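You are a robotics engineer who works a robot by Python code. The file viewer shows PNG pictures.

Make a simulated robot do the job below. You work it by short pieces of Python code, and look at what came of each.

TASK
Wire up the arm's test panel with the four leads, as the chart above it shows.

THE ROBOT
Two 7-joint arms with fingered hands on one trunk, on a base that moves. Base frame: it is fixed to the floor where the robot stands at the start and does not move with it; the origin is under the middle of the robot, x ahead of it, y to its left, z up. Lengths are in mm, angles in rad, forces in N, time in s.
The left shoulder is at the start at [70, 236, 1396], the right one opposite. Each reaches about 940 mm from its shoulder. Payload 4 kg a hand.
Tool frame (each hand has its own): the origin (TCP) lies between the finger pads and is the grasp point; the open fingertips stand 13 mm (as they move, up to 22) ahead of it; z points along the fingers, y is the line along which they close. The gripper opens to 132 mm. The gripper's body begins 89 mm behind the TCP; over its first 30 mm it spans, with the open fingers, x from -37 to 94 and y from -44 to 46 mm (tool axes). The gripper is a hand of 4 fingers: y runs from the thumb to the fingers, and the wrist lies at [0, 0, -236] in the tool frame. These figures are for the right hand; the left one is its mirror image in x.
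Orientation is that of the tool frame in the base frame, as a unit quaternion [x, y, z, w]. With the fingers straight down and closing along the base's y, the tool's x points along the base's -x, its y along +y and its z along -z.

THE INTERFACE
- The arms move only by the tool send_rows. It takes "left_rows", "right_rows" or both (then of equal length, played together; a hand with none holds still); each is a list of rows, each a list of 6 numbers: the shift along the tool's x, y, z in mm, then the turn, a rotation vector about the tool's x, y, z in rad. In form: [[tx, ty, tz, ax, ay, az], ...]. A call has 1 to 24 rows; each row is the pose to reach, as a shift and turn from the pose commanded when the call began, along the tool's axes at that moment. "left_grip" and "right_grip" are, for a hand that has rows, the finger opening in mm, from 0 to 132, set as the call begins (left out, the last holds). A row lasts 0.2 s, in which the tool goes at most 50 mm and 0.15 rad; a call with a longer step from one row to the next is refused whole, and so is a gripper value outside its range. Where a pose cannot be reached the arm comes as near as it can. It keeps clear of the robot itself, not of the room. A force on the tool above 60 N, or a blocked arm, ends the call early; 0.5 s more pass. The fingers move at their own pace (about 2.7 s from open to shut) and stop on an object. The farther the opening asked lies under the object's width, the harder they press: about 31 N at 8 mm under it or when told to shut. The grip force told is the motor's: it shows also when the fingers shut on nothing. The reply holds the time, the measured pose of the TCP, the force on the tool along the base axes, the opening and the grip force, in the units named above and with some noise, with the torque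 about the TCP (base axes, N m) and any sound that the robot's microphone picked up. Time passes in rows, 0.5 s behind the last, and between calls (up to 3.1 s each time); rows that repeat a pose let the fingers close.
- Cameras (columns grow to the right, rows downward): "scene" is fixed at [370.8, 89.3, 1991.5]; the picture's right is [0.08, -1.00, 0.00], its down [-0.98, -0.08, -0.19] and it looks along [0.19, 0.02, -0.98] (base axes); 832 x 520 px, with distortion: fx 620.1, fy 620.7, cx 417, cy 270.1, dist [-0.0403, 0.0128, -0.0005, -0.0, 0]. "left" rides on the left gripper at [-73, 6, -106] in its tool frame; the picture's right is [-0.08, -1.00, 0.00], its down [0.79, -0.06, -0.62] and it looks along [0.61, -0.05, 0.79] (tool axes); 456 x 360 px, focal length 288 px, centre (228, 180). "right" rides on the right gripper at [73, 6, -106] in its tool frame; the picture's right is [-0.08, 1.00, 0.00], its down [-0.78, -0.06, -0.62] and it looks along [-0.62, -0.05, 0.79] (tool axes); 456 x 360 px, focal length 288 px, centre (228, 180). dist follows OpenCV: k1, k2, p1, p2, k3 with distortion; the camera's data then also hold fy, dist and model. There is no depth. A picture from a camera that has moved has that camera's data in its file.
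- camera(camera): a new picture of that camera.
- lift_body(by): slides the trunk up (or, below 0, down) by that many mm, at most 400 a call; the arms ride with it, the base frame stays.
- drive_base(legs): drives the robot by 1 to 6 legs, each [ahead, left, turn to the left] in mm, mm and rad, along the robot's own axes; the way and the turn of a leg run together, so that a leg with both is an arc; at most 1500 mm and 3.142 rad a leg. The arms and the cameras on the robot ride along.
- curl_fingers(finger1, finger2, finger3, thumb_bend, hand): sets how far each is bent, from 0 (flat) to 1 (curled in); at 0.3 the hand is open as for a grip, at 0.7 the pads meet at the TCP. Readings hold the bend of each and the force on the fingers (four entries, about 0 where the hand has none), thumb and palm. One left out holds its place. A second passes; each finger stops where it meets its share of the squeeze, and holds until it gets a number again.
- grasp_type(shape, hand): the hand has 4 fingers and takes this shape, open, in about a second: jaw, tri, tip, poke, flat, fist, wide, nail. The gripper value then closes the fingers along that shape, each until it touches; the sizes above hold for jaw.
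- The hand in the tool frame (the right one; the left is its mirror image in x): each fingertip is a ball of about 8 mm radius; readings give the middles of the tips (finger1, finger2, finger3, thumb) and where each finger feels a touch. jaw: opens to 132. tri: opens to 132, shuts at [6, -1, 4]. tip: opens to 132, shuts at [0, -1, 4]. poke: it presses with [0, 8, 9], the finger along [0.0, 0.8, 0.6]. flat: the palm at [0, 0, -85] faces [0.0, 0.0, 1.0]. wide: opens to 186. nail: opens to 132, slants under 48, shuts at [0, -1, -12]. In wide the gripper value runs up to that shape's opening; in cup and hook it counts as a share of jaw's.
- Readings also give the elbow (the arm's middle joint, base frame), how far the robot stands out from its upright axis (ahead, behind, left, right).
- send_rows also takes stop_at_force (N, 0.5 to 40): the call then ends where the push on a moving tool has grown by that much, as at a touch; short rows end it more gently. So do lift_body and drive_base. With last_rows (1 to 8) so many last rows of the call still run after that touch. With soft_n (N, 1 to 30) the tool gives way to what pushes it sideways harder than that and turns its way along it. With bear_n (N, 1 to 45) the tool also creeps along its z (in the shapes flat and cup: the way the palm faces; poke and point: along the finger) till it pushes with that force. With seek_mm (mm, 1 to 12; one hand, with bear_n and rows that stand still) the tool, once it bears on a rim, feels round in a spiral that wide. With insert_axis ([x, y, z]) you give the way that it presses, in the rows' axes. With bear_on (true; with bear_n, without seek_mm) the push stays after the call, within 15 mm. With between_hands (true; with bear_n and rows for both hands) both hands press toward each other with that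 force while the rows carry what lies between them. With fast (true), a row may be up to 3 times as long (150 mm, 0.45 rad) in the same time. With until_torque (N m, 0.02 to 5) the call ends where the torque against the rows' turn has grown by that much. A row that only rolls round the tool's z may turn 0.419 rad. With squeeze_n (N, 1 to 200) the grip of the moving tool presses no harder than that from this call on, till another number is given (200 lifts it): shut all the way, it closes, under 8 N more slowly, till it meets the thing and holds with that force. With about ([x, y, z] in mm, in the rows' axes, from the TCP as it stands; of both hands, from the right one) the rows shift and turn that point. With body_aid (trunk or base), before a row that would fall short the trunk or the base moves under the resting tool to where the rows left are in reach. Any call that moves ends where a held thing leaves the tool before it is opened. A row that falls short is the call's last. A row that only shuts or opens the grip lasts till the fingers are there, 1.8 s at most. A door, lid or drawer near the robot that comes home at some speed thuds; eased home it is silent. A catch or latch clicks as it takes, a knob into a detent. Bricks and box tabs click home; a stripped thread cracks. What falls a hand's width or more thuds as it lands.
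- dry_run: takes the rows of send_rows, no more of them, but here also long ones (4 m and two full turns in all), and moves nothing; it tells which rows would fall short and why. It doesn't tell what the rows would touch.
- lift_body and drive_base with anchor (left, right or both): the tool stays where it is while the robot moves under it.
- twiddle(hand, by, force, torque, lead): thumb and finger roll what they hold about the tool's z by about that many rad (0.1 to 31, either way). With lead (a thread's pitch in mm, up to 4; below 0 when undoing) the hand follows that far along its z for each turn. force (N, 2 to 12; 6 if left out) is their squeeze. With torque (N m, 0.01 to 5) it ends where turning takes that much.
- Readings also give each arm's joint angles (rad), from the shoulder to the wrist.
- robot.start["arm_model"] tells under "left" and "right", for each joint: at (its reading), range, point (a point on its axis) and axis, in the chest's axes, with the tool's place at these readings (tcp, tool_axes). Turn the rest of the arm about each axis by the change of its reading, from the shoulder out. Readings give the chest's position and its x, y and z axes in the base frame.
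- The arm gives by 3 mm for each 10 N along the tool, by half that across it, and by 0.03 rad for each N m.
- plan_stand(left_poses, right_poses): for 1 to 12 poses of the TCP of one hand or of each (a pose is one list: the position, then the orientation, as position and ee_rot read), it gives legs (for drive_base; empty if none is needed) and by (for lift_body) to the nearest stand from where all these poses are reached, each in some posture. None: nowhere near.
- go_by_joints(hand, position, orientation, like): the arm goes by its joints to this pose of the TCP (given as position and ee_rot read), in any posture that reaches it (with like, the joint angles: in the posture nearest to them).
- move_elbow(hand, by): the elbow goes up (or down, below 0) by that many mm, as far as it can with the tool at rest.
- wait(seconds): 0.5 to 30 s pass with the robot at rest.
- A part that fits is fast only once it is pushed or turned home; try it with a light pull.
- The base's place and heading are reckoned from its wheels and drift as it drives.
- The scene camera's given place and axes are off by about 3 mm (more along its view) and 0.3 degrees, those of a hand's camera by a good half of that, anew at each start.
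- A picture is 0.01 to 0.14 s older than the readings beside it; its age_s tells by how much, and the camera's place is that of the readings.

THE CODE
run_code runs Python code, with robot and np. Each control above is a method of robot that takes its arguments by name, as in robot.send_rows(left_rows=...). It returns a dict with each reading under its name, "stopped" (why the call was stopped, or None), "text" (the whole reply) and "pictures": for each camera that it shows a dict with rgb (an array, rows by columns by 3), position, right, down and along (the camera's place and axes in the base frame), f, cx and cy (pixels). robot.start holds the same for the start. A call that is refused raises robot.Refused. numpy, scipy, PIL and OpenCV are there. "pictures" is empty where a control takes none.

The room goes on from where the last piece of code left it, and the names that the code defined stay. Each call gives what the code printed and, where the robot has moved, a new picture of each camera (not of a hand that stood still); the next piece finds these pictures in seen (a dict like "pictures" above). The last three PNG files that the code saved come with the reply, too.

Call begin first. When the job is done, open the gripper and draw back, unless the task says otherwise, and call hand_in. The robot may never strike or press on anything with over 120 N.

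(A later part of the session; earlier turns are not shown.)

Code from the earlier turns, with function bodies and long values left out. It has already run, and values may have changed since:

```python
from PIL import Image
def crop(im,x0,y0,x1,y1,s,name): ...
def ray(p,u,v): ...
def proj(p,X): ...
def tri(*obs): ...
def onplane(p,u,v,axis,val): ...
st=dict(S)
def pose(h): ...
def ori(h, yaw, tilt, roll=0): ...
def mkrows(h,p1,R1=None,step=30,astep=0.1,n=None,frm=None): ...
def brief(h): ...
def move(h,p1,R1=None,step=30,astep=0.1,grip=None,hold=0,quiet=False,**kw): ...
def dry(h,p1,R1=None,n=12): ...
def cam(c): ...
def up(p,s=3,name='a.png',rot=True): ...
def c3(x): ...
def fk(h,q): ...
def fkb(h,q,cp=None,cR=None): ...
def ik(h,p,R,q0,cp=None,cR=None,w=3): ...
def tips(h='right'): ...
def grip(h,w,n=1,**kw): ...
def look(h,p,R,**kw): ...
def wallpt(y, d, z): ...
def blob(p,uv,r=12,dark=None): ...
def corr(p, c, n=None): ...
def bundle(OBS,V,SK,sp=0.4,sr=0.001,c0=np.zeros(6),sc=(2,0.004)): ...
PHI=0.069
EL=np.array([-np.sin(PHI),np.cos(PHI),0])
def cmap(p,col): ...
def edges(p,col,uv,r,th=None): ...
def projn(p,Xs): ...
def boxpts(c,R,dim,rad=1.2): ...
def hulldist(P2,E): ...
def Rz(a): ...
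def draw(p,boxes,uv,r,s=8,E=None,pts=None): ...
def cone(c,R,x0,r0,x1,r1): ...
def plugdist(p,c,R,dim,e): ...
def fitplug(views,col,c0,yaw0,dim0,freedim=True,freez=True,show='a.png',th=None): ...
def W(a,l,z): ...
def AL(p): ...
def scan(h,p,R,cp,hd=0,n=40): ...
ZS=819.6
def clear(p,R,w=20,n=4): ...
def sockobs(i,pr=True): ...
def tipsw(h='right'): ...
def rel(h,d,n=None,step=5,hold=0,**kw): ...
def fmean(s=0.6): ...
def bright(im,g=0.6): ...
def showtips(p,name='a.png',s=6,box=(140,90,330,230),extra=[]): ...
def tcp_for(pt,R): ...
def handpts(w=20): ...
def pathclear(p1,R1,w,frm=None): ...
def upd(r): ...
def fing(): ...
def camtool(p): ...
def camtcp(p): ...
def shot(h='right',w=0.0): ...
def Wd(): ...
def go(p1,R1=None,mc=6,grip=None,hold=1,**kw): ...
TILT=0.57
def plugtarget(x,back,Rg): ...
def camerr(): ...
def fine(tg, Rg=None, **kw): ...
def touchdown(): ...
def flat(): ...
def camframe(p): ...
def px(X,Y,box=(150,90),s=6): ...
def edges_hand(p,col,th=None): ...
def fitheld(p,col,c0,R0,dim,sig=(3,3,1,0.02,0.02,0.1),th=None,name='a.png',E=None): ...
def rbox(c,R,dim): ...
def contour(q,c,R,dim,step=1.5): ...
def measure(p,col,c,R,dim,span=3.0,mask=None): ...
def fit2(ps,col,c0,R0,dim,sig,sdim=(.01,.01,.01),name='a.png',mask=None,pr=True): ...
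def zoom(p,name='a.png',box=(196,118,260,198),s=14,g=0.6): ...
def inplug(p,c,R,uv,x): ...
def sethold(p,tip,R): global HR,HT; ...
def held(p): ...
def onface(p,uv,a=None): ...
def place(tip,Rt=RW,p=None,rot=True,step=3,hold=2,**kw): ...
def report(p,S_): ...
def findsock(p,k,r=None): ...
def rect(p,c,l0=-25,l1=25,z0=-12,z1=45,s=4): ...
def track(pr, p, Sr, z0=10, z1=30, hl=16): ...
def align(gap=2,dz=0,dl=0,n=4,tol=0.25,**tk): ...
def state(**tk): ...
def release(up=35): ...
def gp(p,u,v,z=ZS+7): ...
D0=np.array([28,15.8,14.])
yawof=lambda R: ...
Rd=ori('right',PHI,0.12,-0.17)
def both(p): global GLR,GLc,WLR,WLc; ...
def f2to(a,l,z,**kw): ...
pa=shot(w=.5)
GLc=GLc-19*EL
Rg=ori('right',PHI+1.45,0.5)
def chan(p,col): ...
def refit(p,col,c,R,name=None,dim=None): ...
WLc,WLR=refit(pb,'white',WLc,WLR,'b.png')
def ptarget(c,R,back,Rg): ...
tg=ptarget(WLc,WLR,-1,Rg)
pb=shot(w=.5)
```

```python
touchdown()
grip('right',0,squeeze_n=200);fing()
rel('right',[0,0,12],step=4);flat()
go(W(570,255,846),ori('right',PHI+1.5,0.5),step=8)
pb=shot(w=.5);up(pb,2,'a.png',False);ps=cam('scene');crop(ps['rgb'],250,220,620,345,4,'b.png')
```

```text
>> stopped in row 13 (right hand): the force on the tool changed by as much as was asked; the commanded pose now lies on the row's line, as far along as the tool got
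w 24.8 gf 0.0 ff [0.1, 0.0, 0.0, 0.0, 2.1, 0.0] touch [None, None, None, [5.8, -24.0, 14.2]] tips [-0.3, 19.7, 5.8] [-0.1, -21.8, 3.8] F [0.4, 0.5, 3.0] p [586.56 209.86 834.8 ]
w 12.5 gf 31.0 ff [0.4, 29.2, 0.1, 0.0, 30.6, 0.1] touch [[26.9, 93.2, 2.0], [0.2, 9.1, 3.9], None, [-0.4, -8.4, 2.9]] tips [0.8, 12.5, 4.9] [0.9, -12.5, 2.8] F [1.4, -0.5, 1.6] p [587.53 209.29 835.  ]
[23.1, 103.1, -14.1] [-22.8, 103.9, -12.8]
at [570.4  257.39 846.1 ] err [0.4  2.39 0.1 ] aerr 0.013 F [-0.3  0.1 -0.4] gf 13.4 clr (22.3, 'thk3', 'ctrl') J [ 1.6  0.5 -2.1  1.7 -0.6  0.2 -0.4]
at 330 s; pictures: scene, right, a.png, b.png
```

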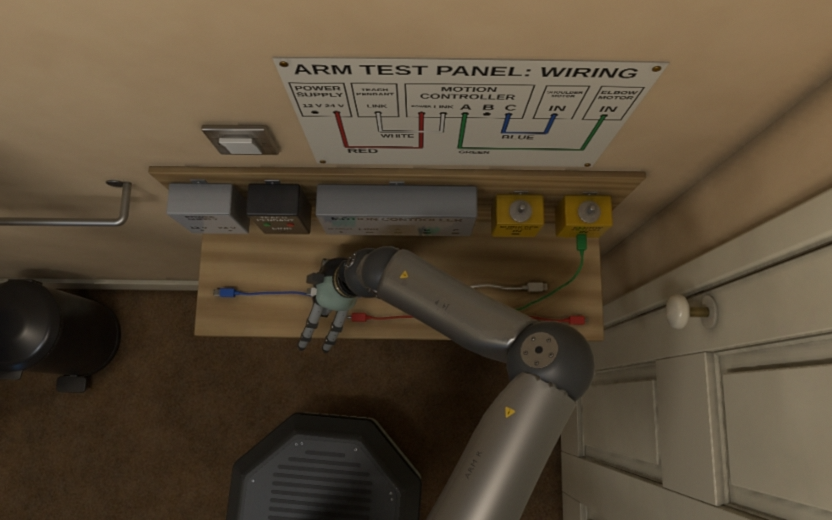

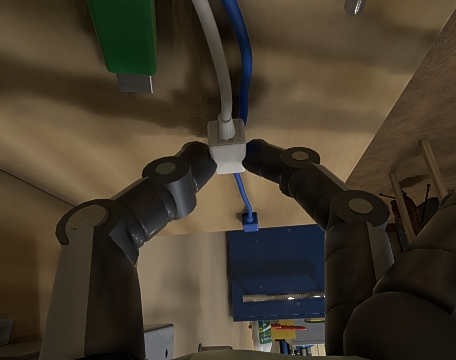

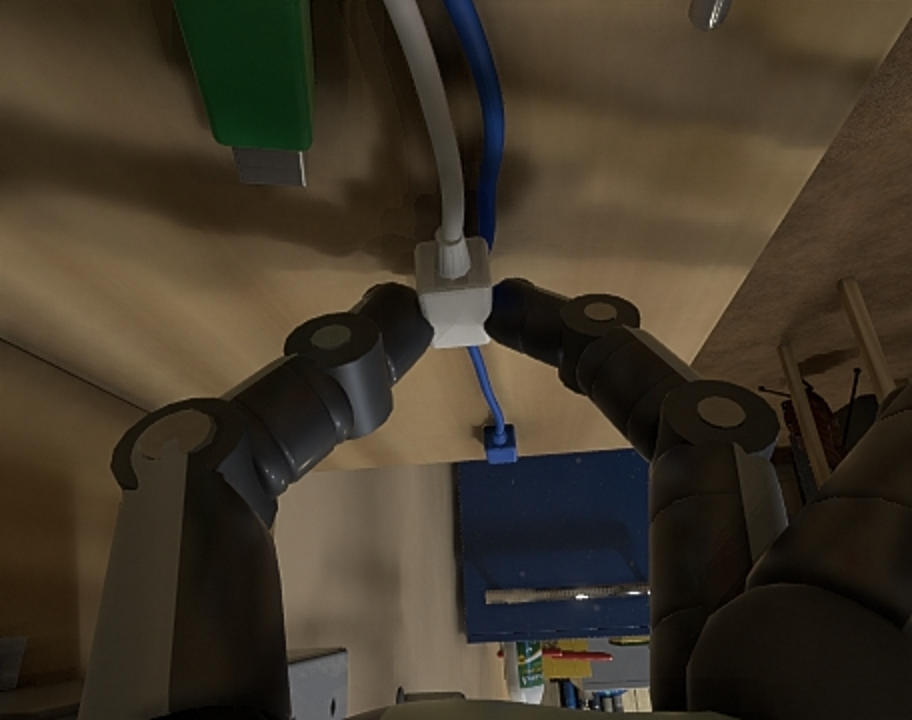

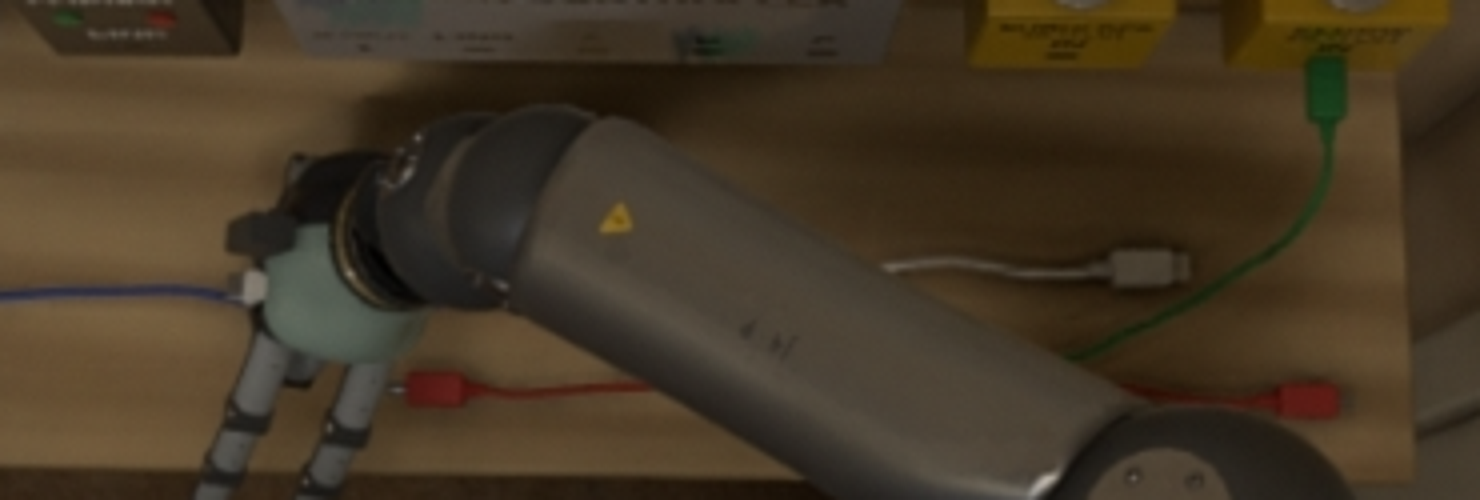

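```python
def putdown():
    rel('right',[0,0,-12],step=0.5,stop_at_force=2.5);fmean();fing()
    grip('right',26);rel('right',[0,0,25],step=6)
go(W(592,280,843),ori('right',PHI+1.25,0.5),step=8,astep=0.05)
putdown()
go(W(570,190,900),ori('right',PHI+0.4,0.2),grip=50)
pa=shot(w=.5);up(pa,3,'a.png',False)
go(W(470,100,1020),ori('right',PHI+0.1,0.05))
pb=shot(w=.5);up(pb,3,'b.png',False)
```

```text
at [592.83 278.79 842.4 ] err [ 0.83 -1.21 -0.6 ] aerr 0.008 F [ 0.7 -0.1 -0.4] gf 13.9 clr (22.4, 'spk', 'shelf') J [ 1.5  0.5 -2.1  1.7 -0.6 -0.  -0.2]
  >> stopped in row 18 (right hand): the force on the tool changed by as much as was asked; the commanded pose now lies on the row's line, as far along as the tool got
w 106.1 gf 13.5 ff [0.1, 13.4, 0.0, 0.0, 13.4, 0.0] touch [None, [0.9, 7.7, 5.1], None, [0.3, -8.1, 3.0]] tips [0.8, 12.5, 4.9] [0.1, -15.5, 2.6] F [0.5, -0.3, -0.4] p [592.05 279.14 835.6 ]
at [568.92 189.53 901.3 ] err [-1.08 -0.47  1.3 ] aerr 0.002 F [ 0.1 -1.2 -0.2] gf 0.0 clr (21.7, 'thk2', 'ctrl') J [ 1.7  0.5 -2.   1.9 -1.1 -0.2  0.9]
at [ 471.43  101.64 1018.1 ] err [ 1.43  1.64 -1.9 ] aerr 0.006 F [-0.4  0.3  0.6] gf 0.0 clr (59.6, 'body', 'ctrl') J [ 2.1  0.8 -2.   2.3 -1.3  0.2  1.3]
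at 344 s; pictures: scene, right, a.png, b.png
```

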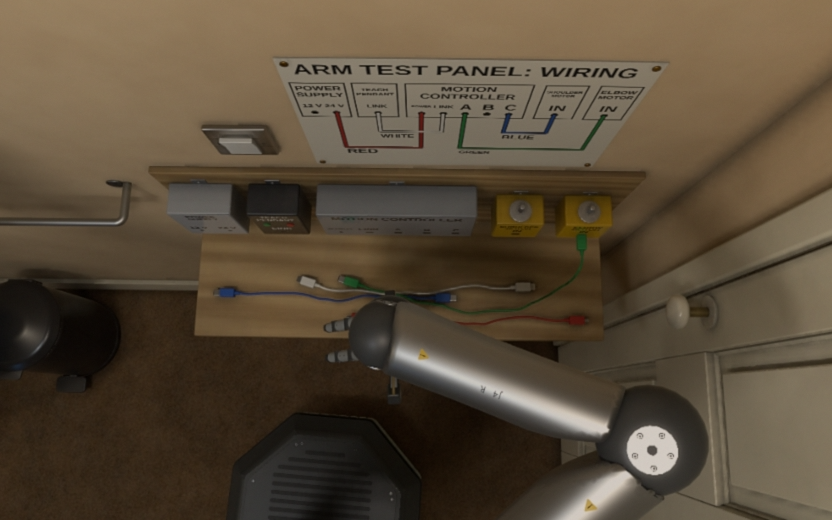

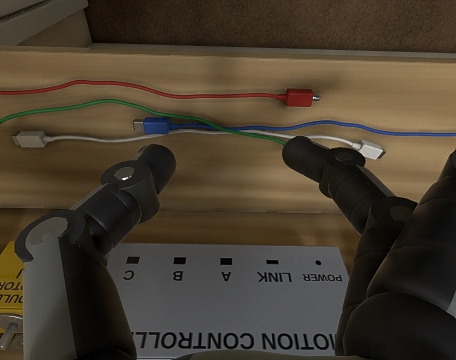

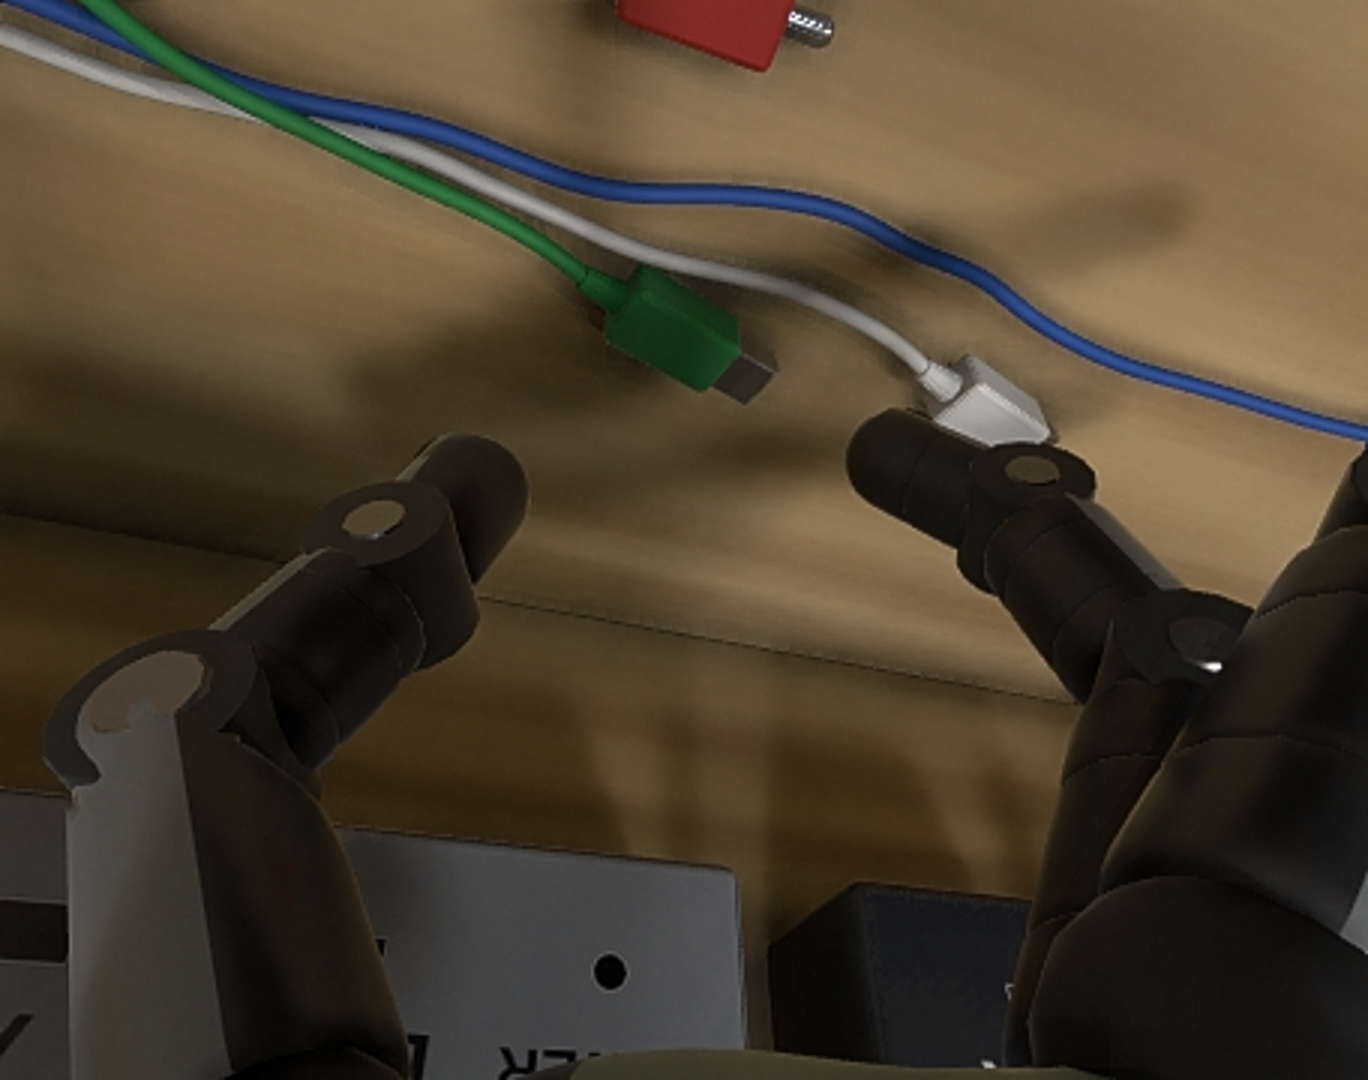

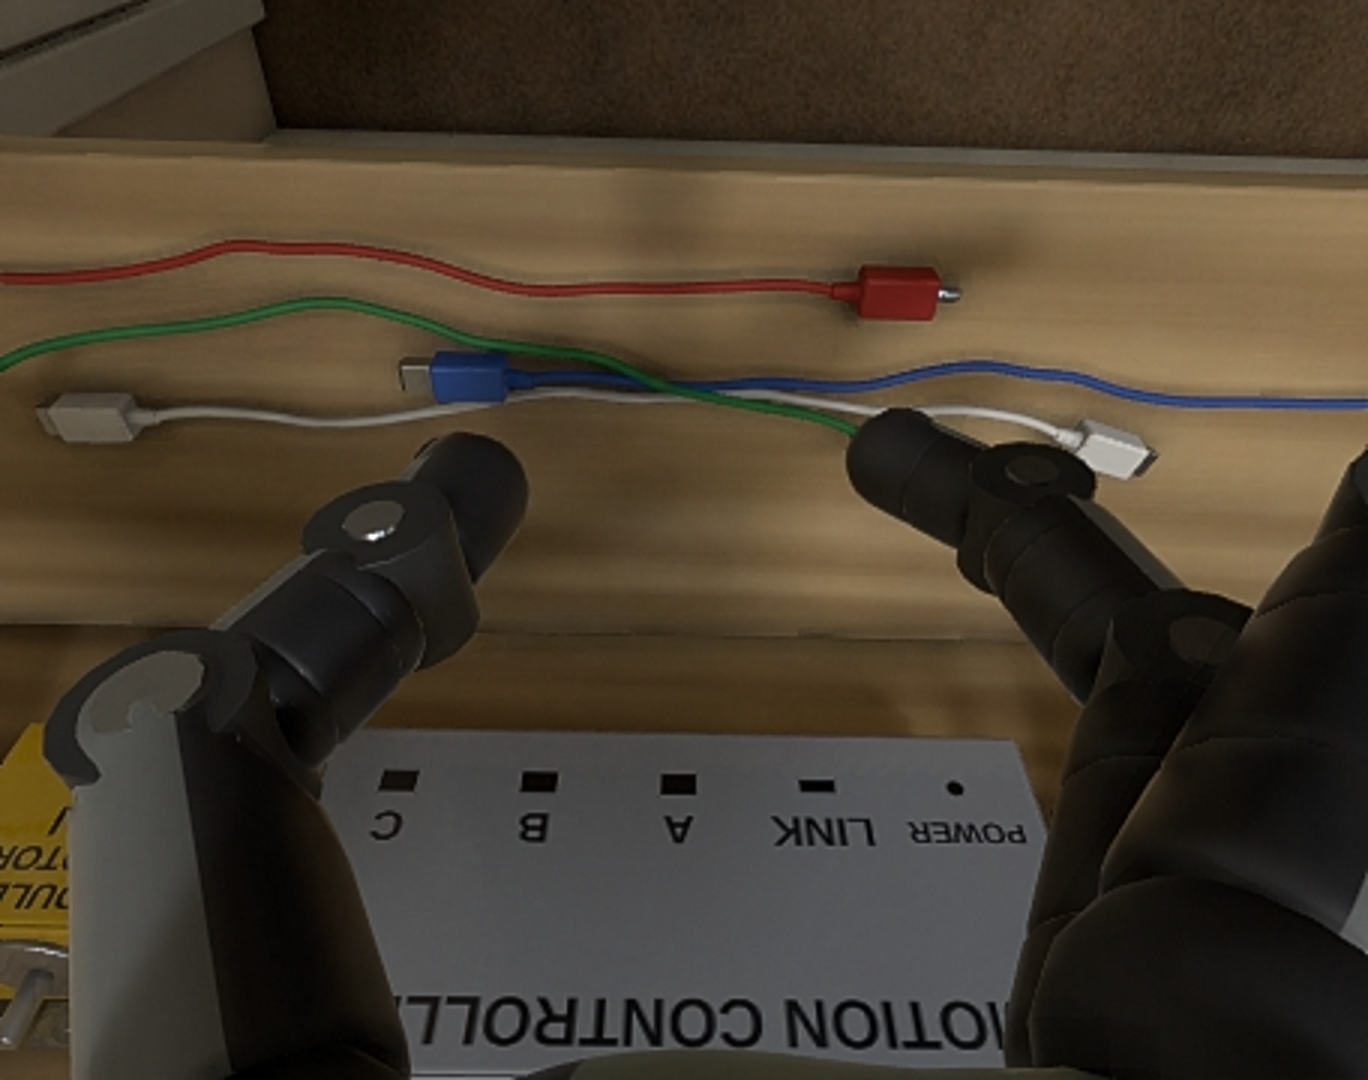

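```python
GLc,GLR=refit(pa,'green',gp(pa,c3(672),c3(330)),Rz(PHI+1.25),'a.png')
for uv in [(560,222),(620,248),(680,265),(740,277),(800,295),(860,325),(920,365)]:
    x=gp(pa,c3(uv[0]),c3(uv[1]),ZS+2.5);print(GLR.T@(x-GLc))
Rg=ori('right',PHI+yawof(GLR),TILT)
tg=ptarget(GLc,GLR,-22,Rg)
go(W(570,200,885),ori('right',PHI+0.9,0.45),grip=18)
go(tg+[0,0,20],Rg,step=10,hold=2);grip('right',18)
pb=shot(w=.5);GLc,GLR=refit(pb,'green',GLc,GLR,'b.png');up(pb,3,'c.png',False);tips()
```

```text
green [594.29 195.02 826.87] yaw 1.279
[-32.79   5.94  -4.77]
[-19.21   8.01  -4.77]
[-6.17 12.03 -4.77]
[ 6.58 17.2  -4.77]
[20.72 21.33 -4.77]
[37.8  23.21 -4.77]
[58.34 23.11 -4.77]
at [572.28 198.92 886.5 ] err [ 2.28 -1.08  1.5 ] aerr 0.005 F [-0.2  0.4  0.9] gf 0.1 clr (44.0, 'thk', 'ctrl') J [ 1.7  0.7 -2.1  2.  -0.6 -0.2  0.2]
at [596.92 214.66 855.7 ] err [-2.25  0.61  0.1 ] aerr 0.005 F [ 0.1 -0.3 -0.4] gf 0.0 clr (14.6, 'thk3', 'ctrl') J [ 1.6  0.7 -2.2  1.7 -0.4  0.1 -0.3]
green [594.02 196.12 826.89] yaw 1.287
tip 18.6 [0.02, 0.65, 0.03, 0.64] [[22.7, 101.2, -10.7], [0.2, 16.6, 5.3], [-22.9, 100.2, -10.5], [-0.1, -18.6, 3.1]]
at 349 s; pictures: scene, right, a.png, b.png, c.png
```

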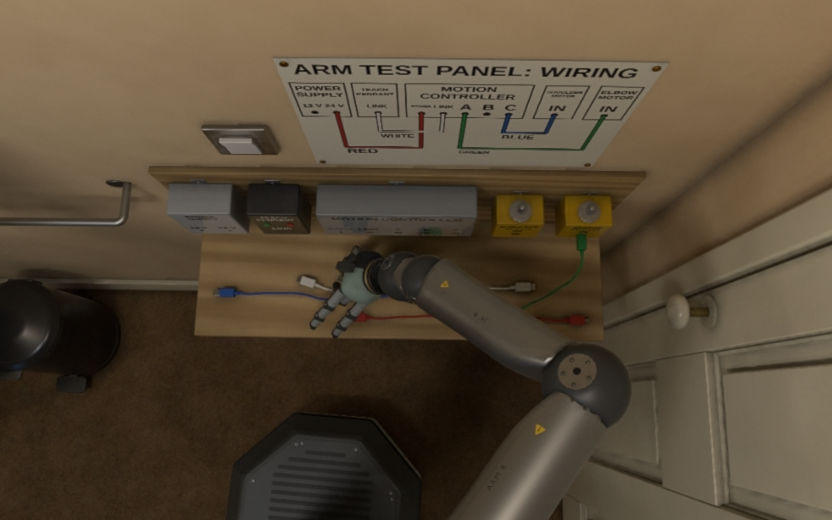

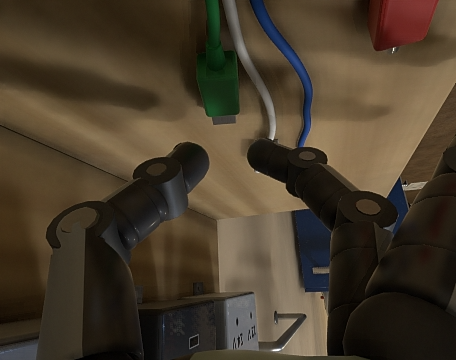

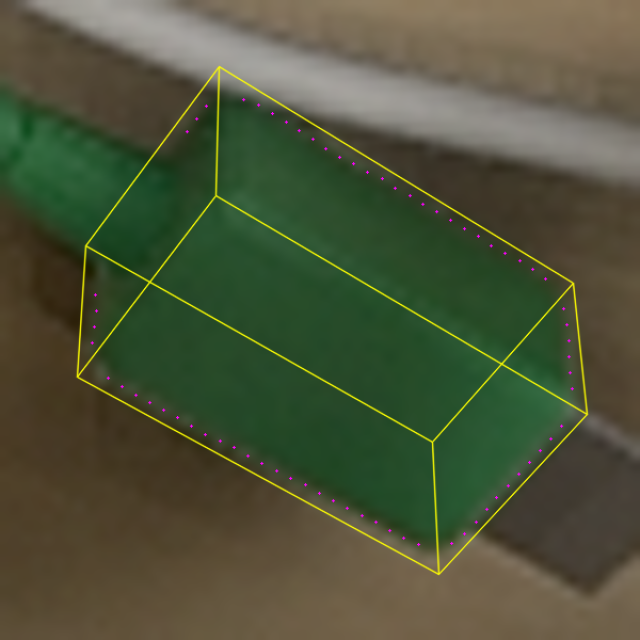

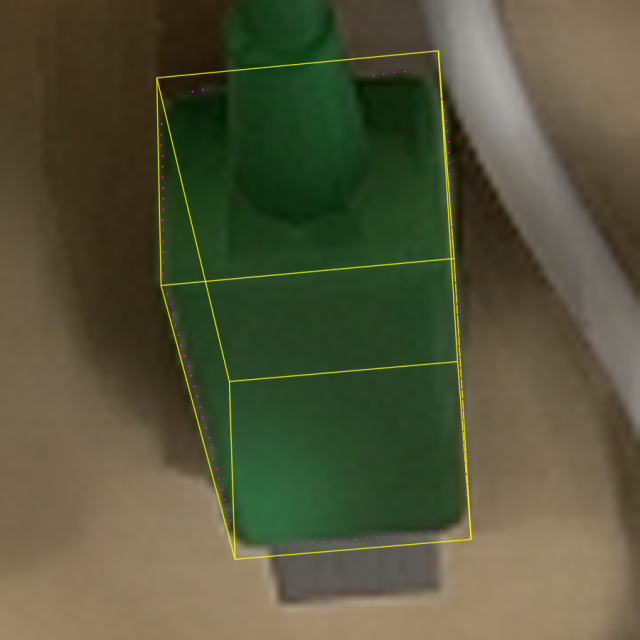

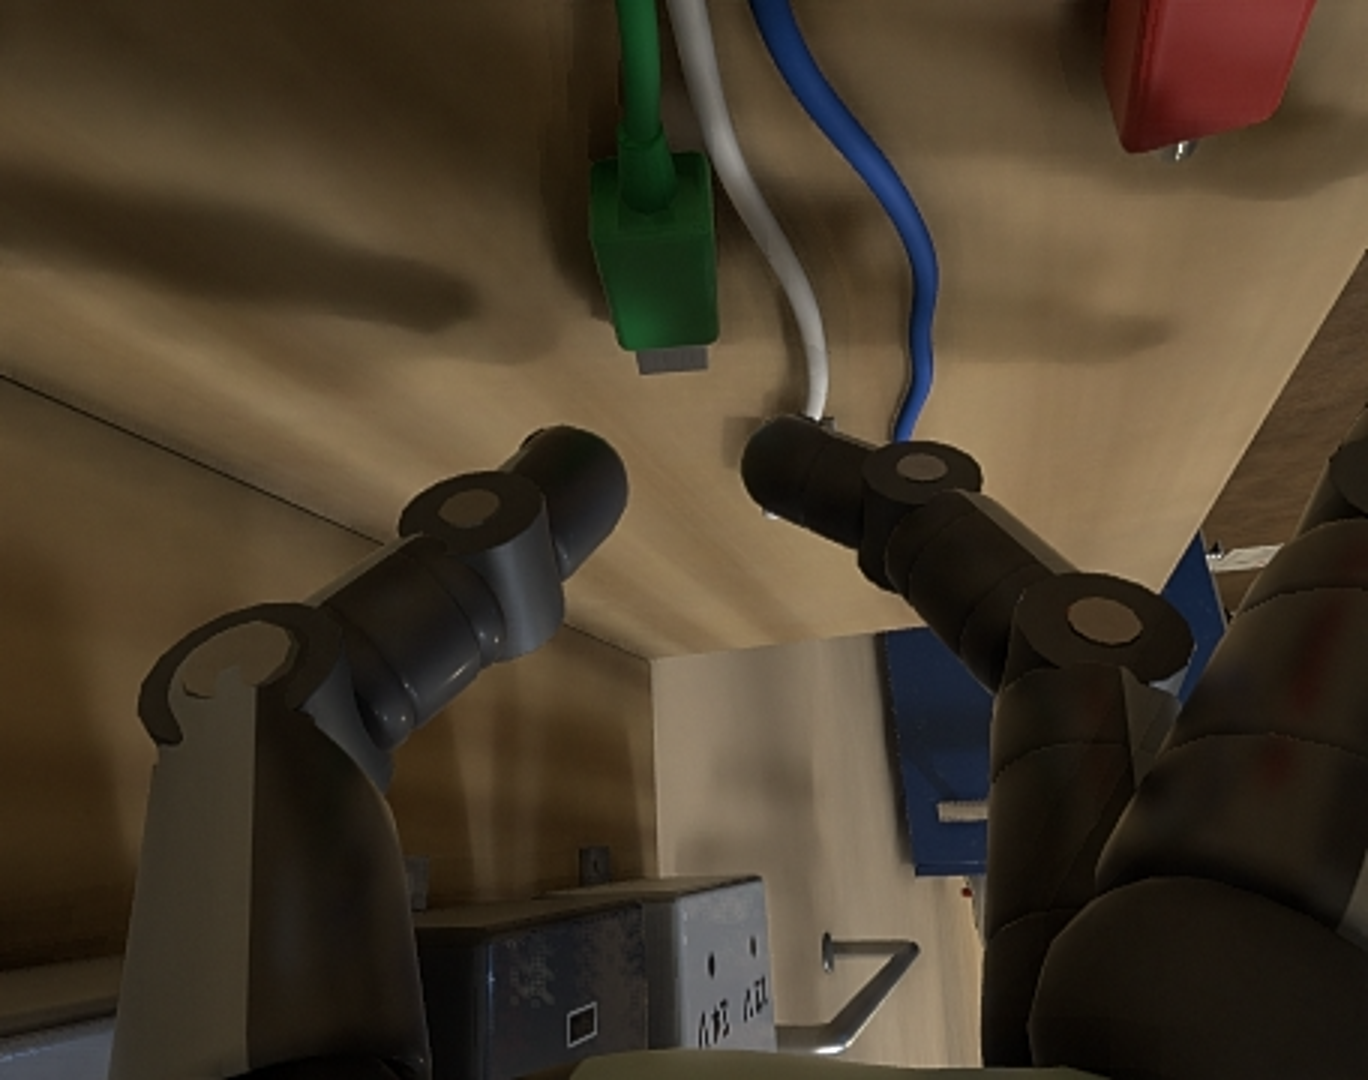

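```python
ax,lat=GLR[:,0],GLR[:,1]
tg=ptarget(GLc,GLR,-38,Rg)-8*lat
fine(tg+[0,0,12]);fine(tg+[0,0,3],stop_at_force=3)
rel('right',[0,0,-8],step=0.5,stop_at_force=2.5);fmean();fing()
z0=camerr()[2];print(z0)
grip('right',26)
tg=ptarget(GLc,GLR,-38,Rg)+3*lat;fine(np.r_[tg[:2],z0+0.2],stop_at_force=5);fing()
pa=shot()
tg=ptarget(GLc,GLR,7,Rg)+2*lat;fine(np.r_[tg[:2],z0+0.2],stop_at_force=5);fing()
pb=shot(w=.5);zoom(pa,'a.png',box=(150,60,330,200),s=5);zoom(pb,'b.png',box=(150,60,330,200),s=5)
GLc,GLR=refit(pb,'green',GLc,GLR,None);print(AL(ptarget(GLc,GLR,7,Rg)),AL(pb['tcp'][0]))
```

```text
>> stopped in row 12 (right hand): the force on the tool changed by as much as was asked; the commanded pose now lies on the row's line, as far along as the tool got
w 17.1 gf 0.1 ff [0.0, 0.0, 0.0, 0.0, 1.3, 0.1] touch [None, None, None, [6.5, -21.2, 15.2]] tips [0.2, 16.6, 5.3] [-0.1, -19.0, 3.9] F [-0.2, 0.4, 0.8] p [609.55 227.72 835.2 ]
835.7578385876301
w 25.8 gf 0.1 ff [0.1, 0.0, 0.0, 0.0, 1.3, 0.1] touch [None, None, None, [6.1, -25.4, 14.4]] tips [0.9, 21.3, 4.5] [0.1, -21.9, 3.1] F [-0.8, 0.5, 1.7] p [599.87 231.19 835.2 ]
w 26.2 gf 0.1 ff [0.1, 0.0, 0.0, 0.1, 0.0, 0.0] touch None tips [0.9, 21.3, 4.5] [-0.6, -23.0, 3.0] F [-0.1, -0.5, 0.8] p [587.46 187.94 837.3 ]
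green [593.84 197.36 826.86] yaw 1.281
[590.39 188.61 835.6 ] [588.58 188.94 837.03]
at 362 s; pictures: scene, right, a.png, b.png
```

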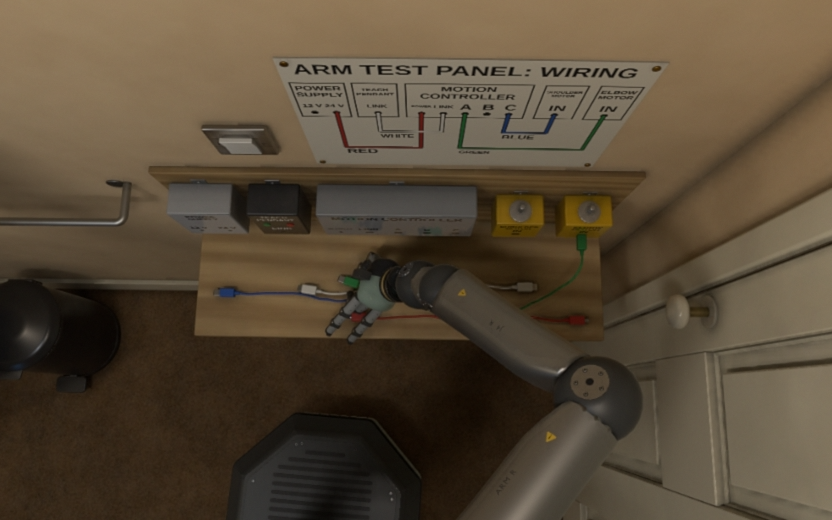

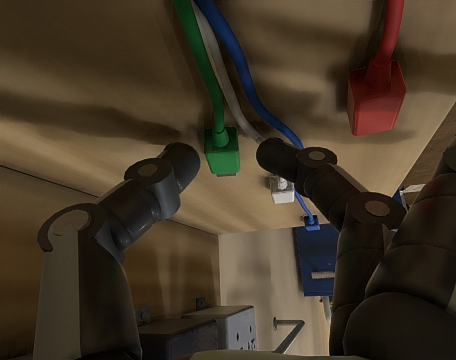

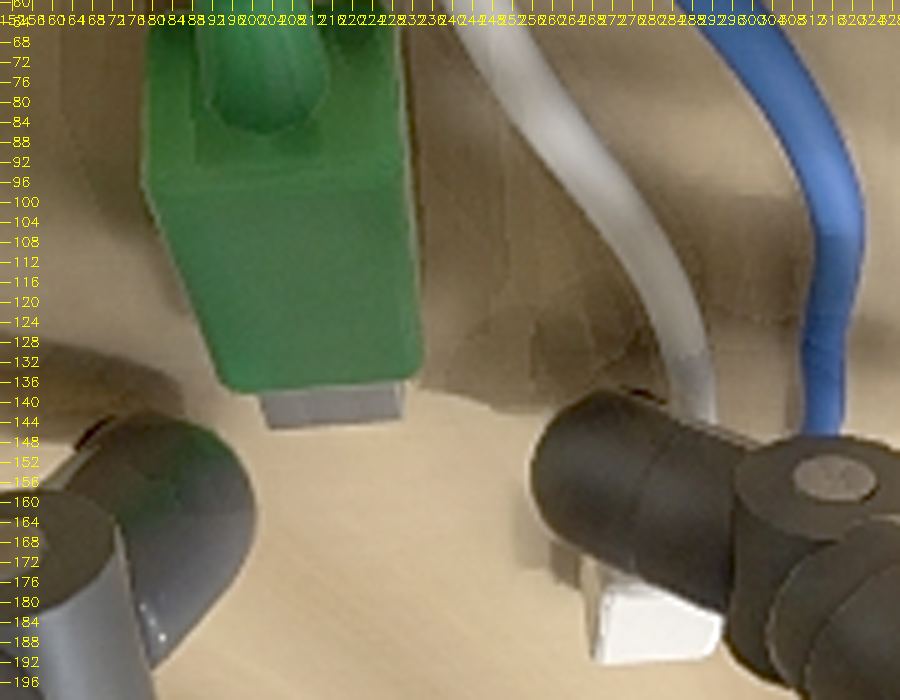

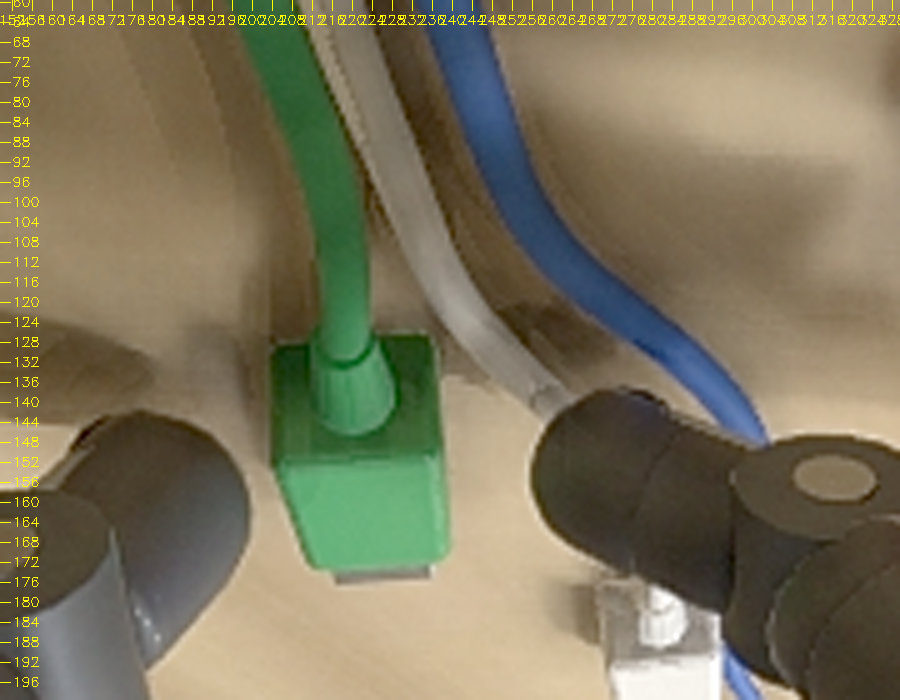

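```python
rel('right',[0,0,2.5],n=1)
rel('right',7*ax,step=2)
rel('right',-21*lat,step=1.5,stop_at_force=4);fing()
rel('right',4*lat,step=2)
pb=shot(w=.5);zoom(pb,'b.png',box=(150,60,330,200),s=5)
GLc,GLR=refit(pb,'green',GLc-13*lat,GLR,'a.png')
```

```text
w 26.3 gf 0.0 ff [0.0, 0.1, 0.0, 0.0, 0.0, 0.0] touch None tips [0.9, 21.3, 4.5] [-0.6, -23.0, 3.0] F [-0.2, -0.1, -0.6] p [610.22 189.58 839.2 ]
green [605.79 193.06 826.91] yaw 1.169
at 369 s; pictures: scene, right, b.png, a.png
```

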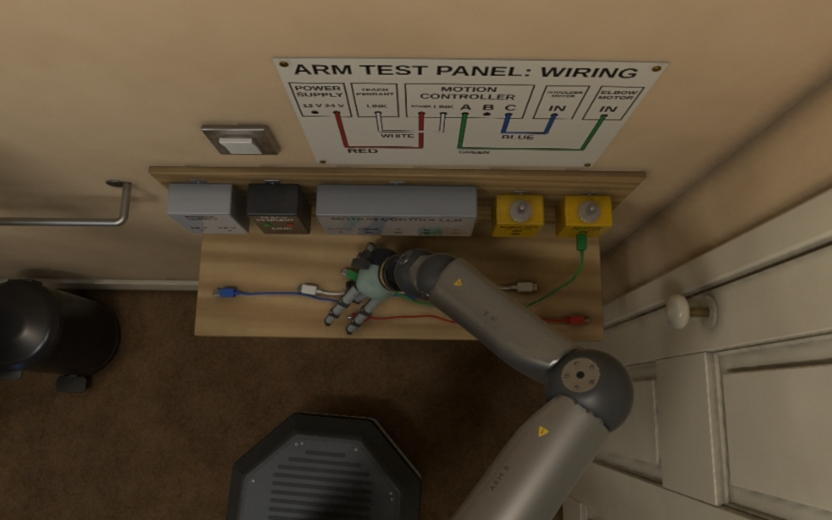

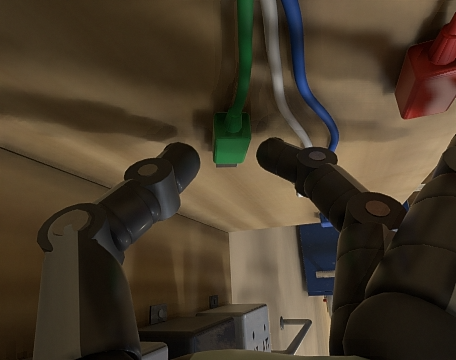

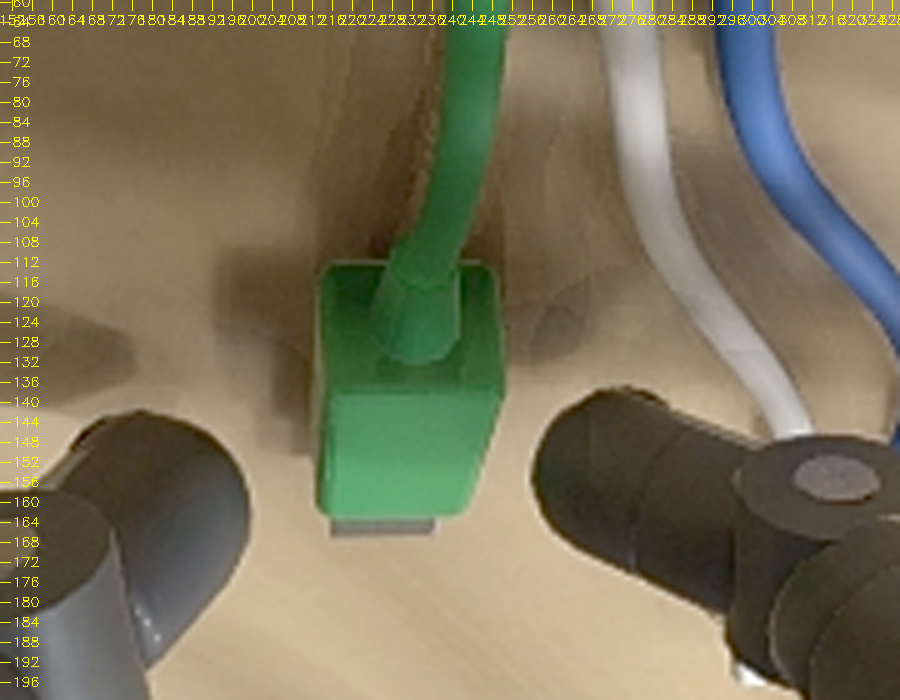

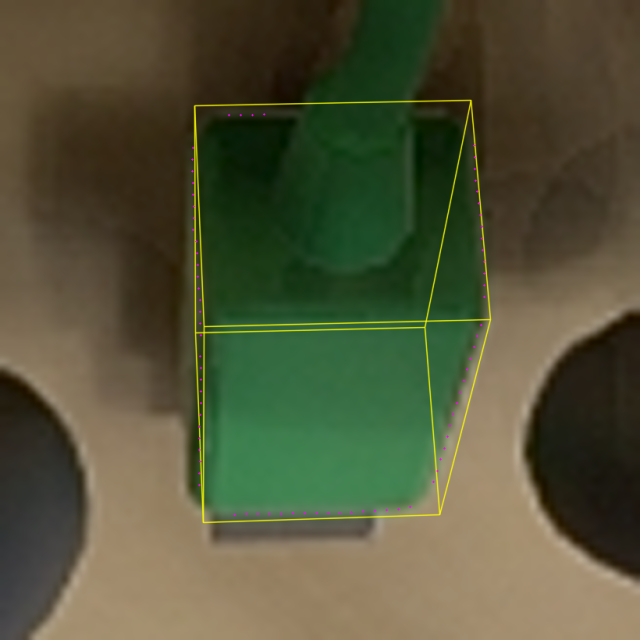

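```python
def finalpick(col,c,R,Rg,back=7,dim=None):
    fine(ptarget(c,R,back,Rg)+[0,0,4],Rg,stop_at_force=3)
    p=shot(w=.5);c,R=refit(p,col,c,R,'a.png',dim);e=ptarget(c,R,back,Rg)+[0,0,4]-p['tcp'][0];print('err',AL(e))
    if np.linalg.norm(e[:2])>1:fine(ptarget(c,R,back,Rg)+[0,0,4],stop_at_force=3)
    touchdown()
    p0=shot();c,R=refit(p0,col,c,R,None,dim)
    grip('right',0,squeeze_n=200);fing()
    pg=shot()
    rel('right',[0,0,15],step=4);grip('right',0,3);fing()
    flat();fing()
    if st['right_fingertips'][0][1]<99:flat()
    return c,R,p0,pg,shot()
Rg=ori('right',PHI+1.2,TILT)
GLc,GLR,p0,pg,ph=finalpick('green',GLc,GLR,Rg)
Image.fromarray(np.hstack([zoom(x,None,s=10) for x in (p0,pg,ph)])).save('b.png')
```

```text
green [606.23 192.74 826.89] yaw 1.145
err [ 0.33 -0.46  0.49]
  >> stopped in row 13 (right hand): the force on the tool changed by as much as was asked; the commanded pose now lies on the row's line, as far along as the tool got
w 25.9 gf 0.1 ff [0.0, 0.1, 0.0, 0.1, 2.0, 0.0] touch [None, None, None, [6.7, -26.1, 15.0]] tips [0.9, 21.3, 4.5] [-0.4, -23.0, 3.7] F [0.0, -0.5, 2.5] p [600.63 182.82 835.3 ]
green [605.17 192.04 826.87] yaw 1.139
w 12.5 gf 23.5 ff [3.1, 17.3, 0.0, 0.0, 17.2, 0.1] touch [[25.7, 91.2, 2.5], [0.1, 6.7, 3.8], None, [0.4, -9.7, 3.2]] tips [0.1, 12.4, 5.3] [-0.2, -15.5, 3.1] F [-1.5, 0.2, 3.1] p [600.18 183.46 835.6 ]
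w 11.9 gf 13.7 ff [0.1, 12.7, 0.1, 0.0, 12.7, 0.0] touch [None, [0.1, 7.2, 5.7], None, [0.0, -9.5, 4.1]] tips [0.1, 12.4, 5.3] [-0.2, -16.3, 3.1] F [-0.4, 0.0, -0.4] p [600.92 184.01 848.2 ]
[23.4, 87.8, -1.0] [-23.2, 100.4, -10.1]
w 91.3 gf 13.1 ff [0.0, 12.7, 0.1, 0.1, 12.7, 0.1] touch [None, [-0.7, 7.1, 4.4], None, [0.3, -8.9, 4.1]] tips [0.1, 12.4, 5.3] [-0.2, -16.3, 3.1] F [0.3, 0.2, -0.3] p [600.92 184.01 848.2 ]
[22.9, 102.9, -13.4] [-23.3, 103.2, -12.7]
at 382 s; pictures: scene, right, a.png, b.png
```

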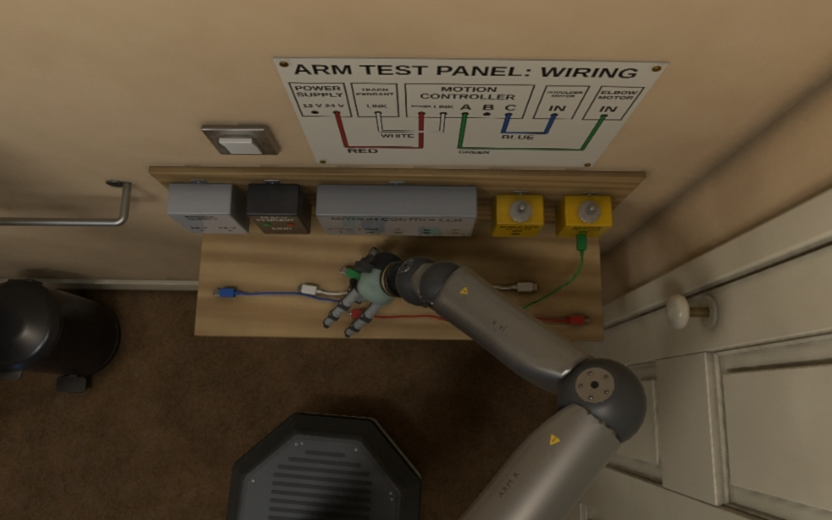

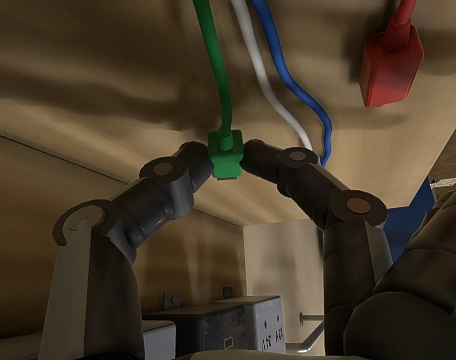

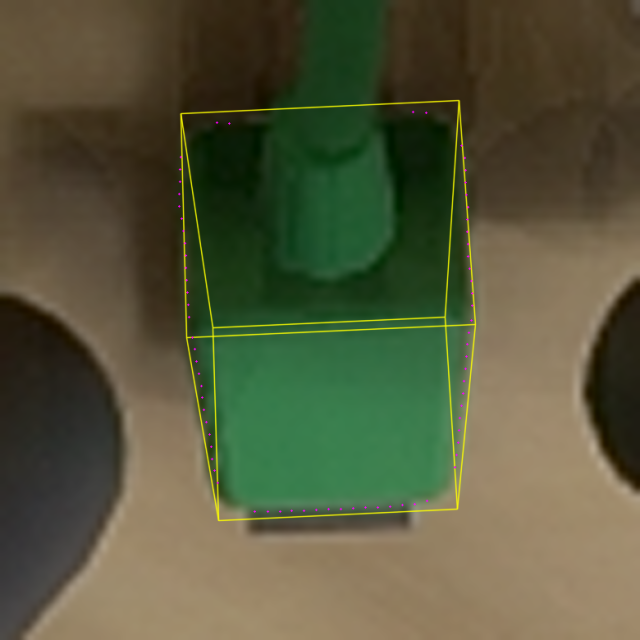

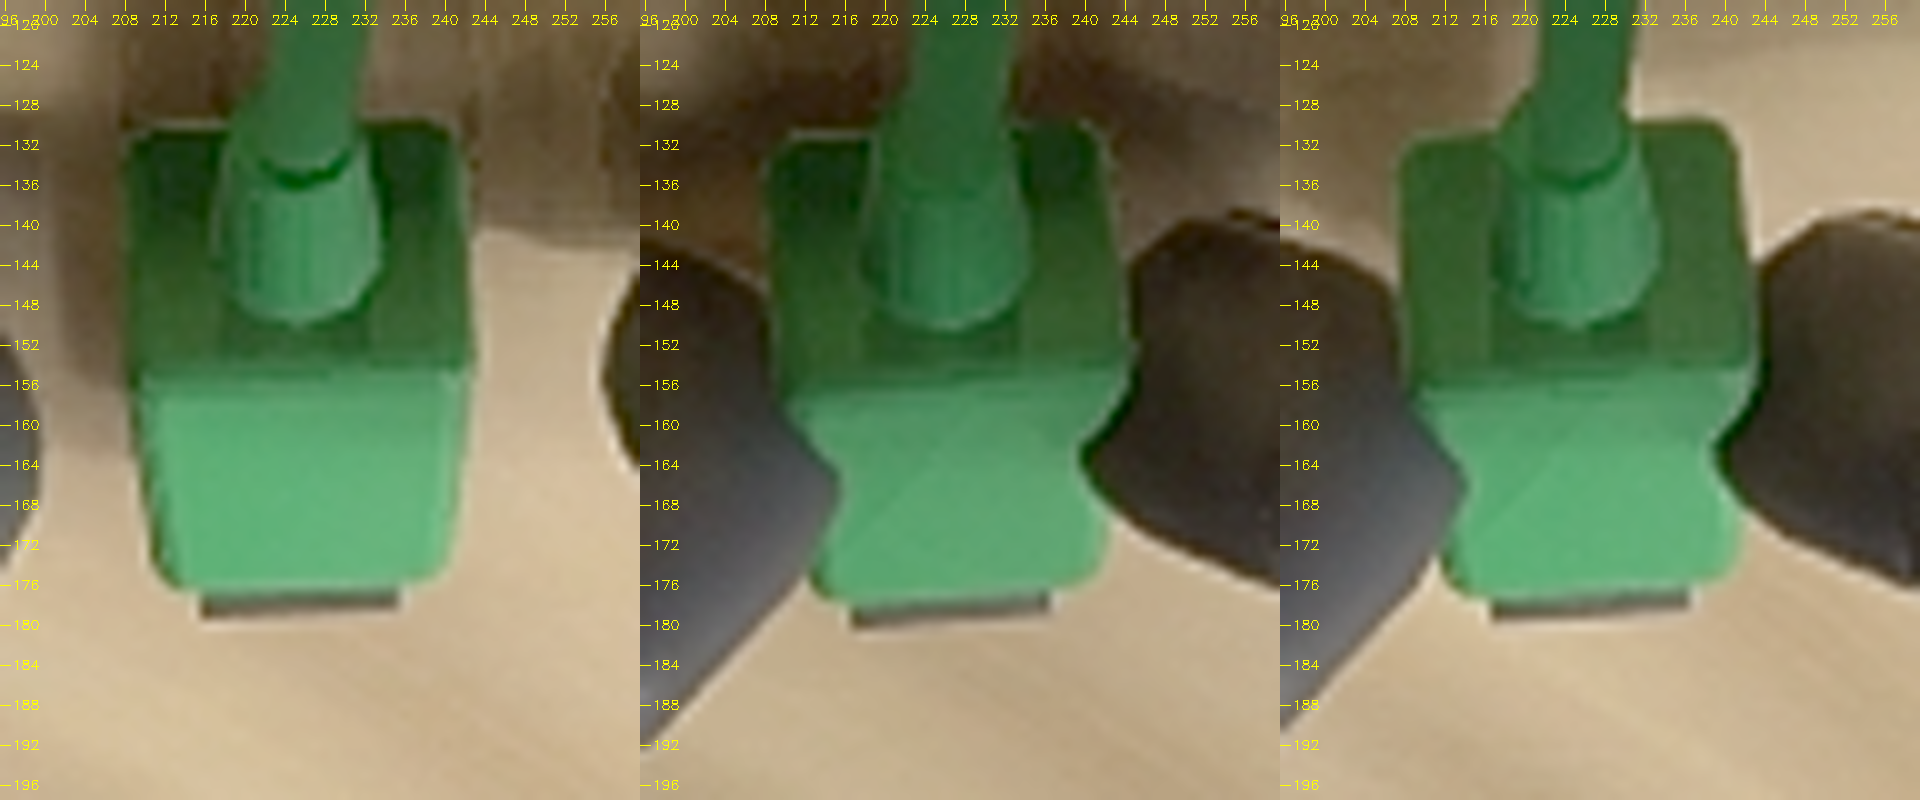

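```python
grip('right',0,1,squeeze_n=60);fing();tips()
grip('right',0,5);fing();tips()
grip('right',4,5);fing();tips()
```

```text
w 11.5 gf 14.1 ff [0.1, 12.4, 0.1, 0.1, 12.4, 0.1] touch [None, [-0.6, 6.1, 5.0], None, [-0.8, -9.5, 3.8]] tips [0.1, 12.4, 5.3] [-0.2, -16.3, 3.1] F [0.4, 0.0, -0.5] p [600.92 184.01 848.2 ]
tip 11.5 [0.07, 0.68, 0.09, 0.66] [[23.0, 96.9, -8.4], [0.1, 12.4, 5.3], [-23.4, 95.1, -6.4], [-0.2, -16.3, 3.1]]
w 11.5 gf 13.8 ff [0.1, 13.1, 0.0, 0.1, 13.1, 0.1] touch [None, [0.1, 6.5, 5.5], None, [0.4, -9.5, 3.7]] tips [0.1, 12.4, 5.3] [-0.2, -16.3, 3.1] F [-0.2, 1.0, -0.1] p [600.82 184.01 848.2 ]
tip 11.5 [0.25, 0.68, 0.26, 0.66] [[22.5, 79.5, 3.2], [0.1, 12.4, 5.3], [-23.1, 78.2, 4.0], [-0.2, -16.3, 3.1]]
w 11.5 gf 12.8 ff [0.2, 13.1, 0.0, 0.0, 13.2, 0.0] touch [None, [-0.7, 7.1, 5.9], None, [-0.2, -8.7, 4.0]] tips [0.1, 12.4, 5.3] [-0.2, -16.3, 3.1] F [0.2, 0.1, -0.2] p [600.82 184.01 848.2 ]
tip 11.5 [0.25, 0.68, 0.26, 0.66] [[22.5, 79.5, 3.2], [0.1, 12.4, 5.3], [-23.1, 78.2, 4.0], [-0.2, -16.3, 3.1]]
at 385 s; pictures: scene, right
```

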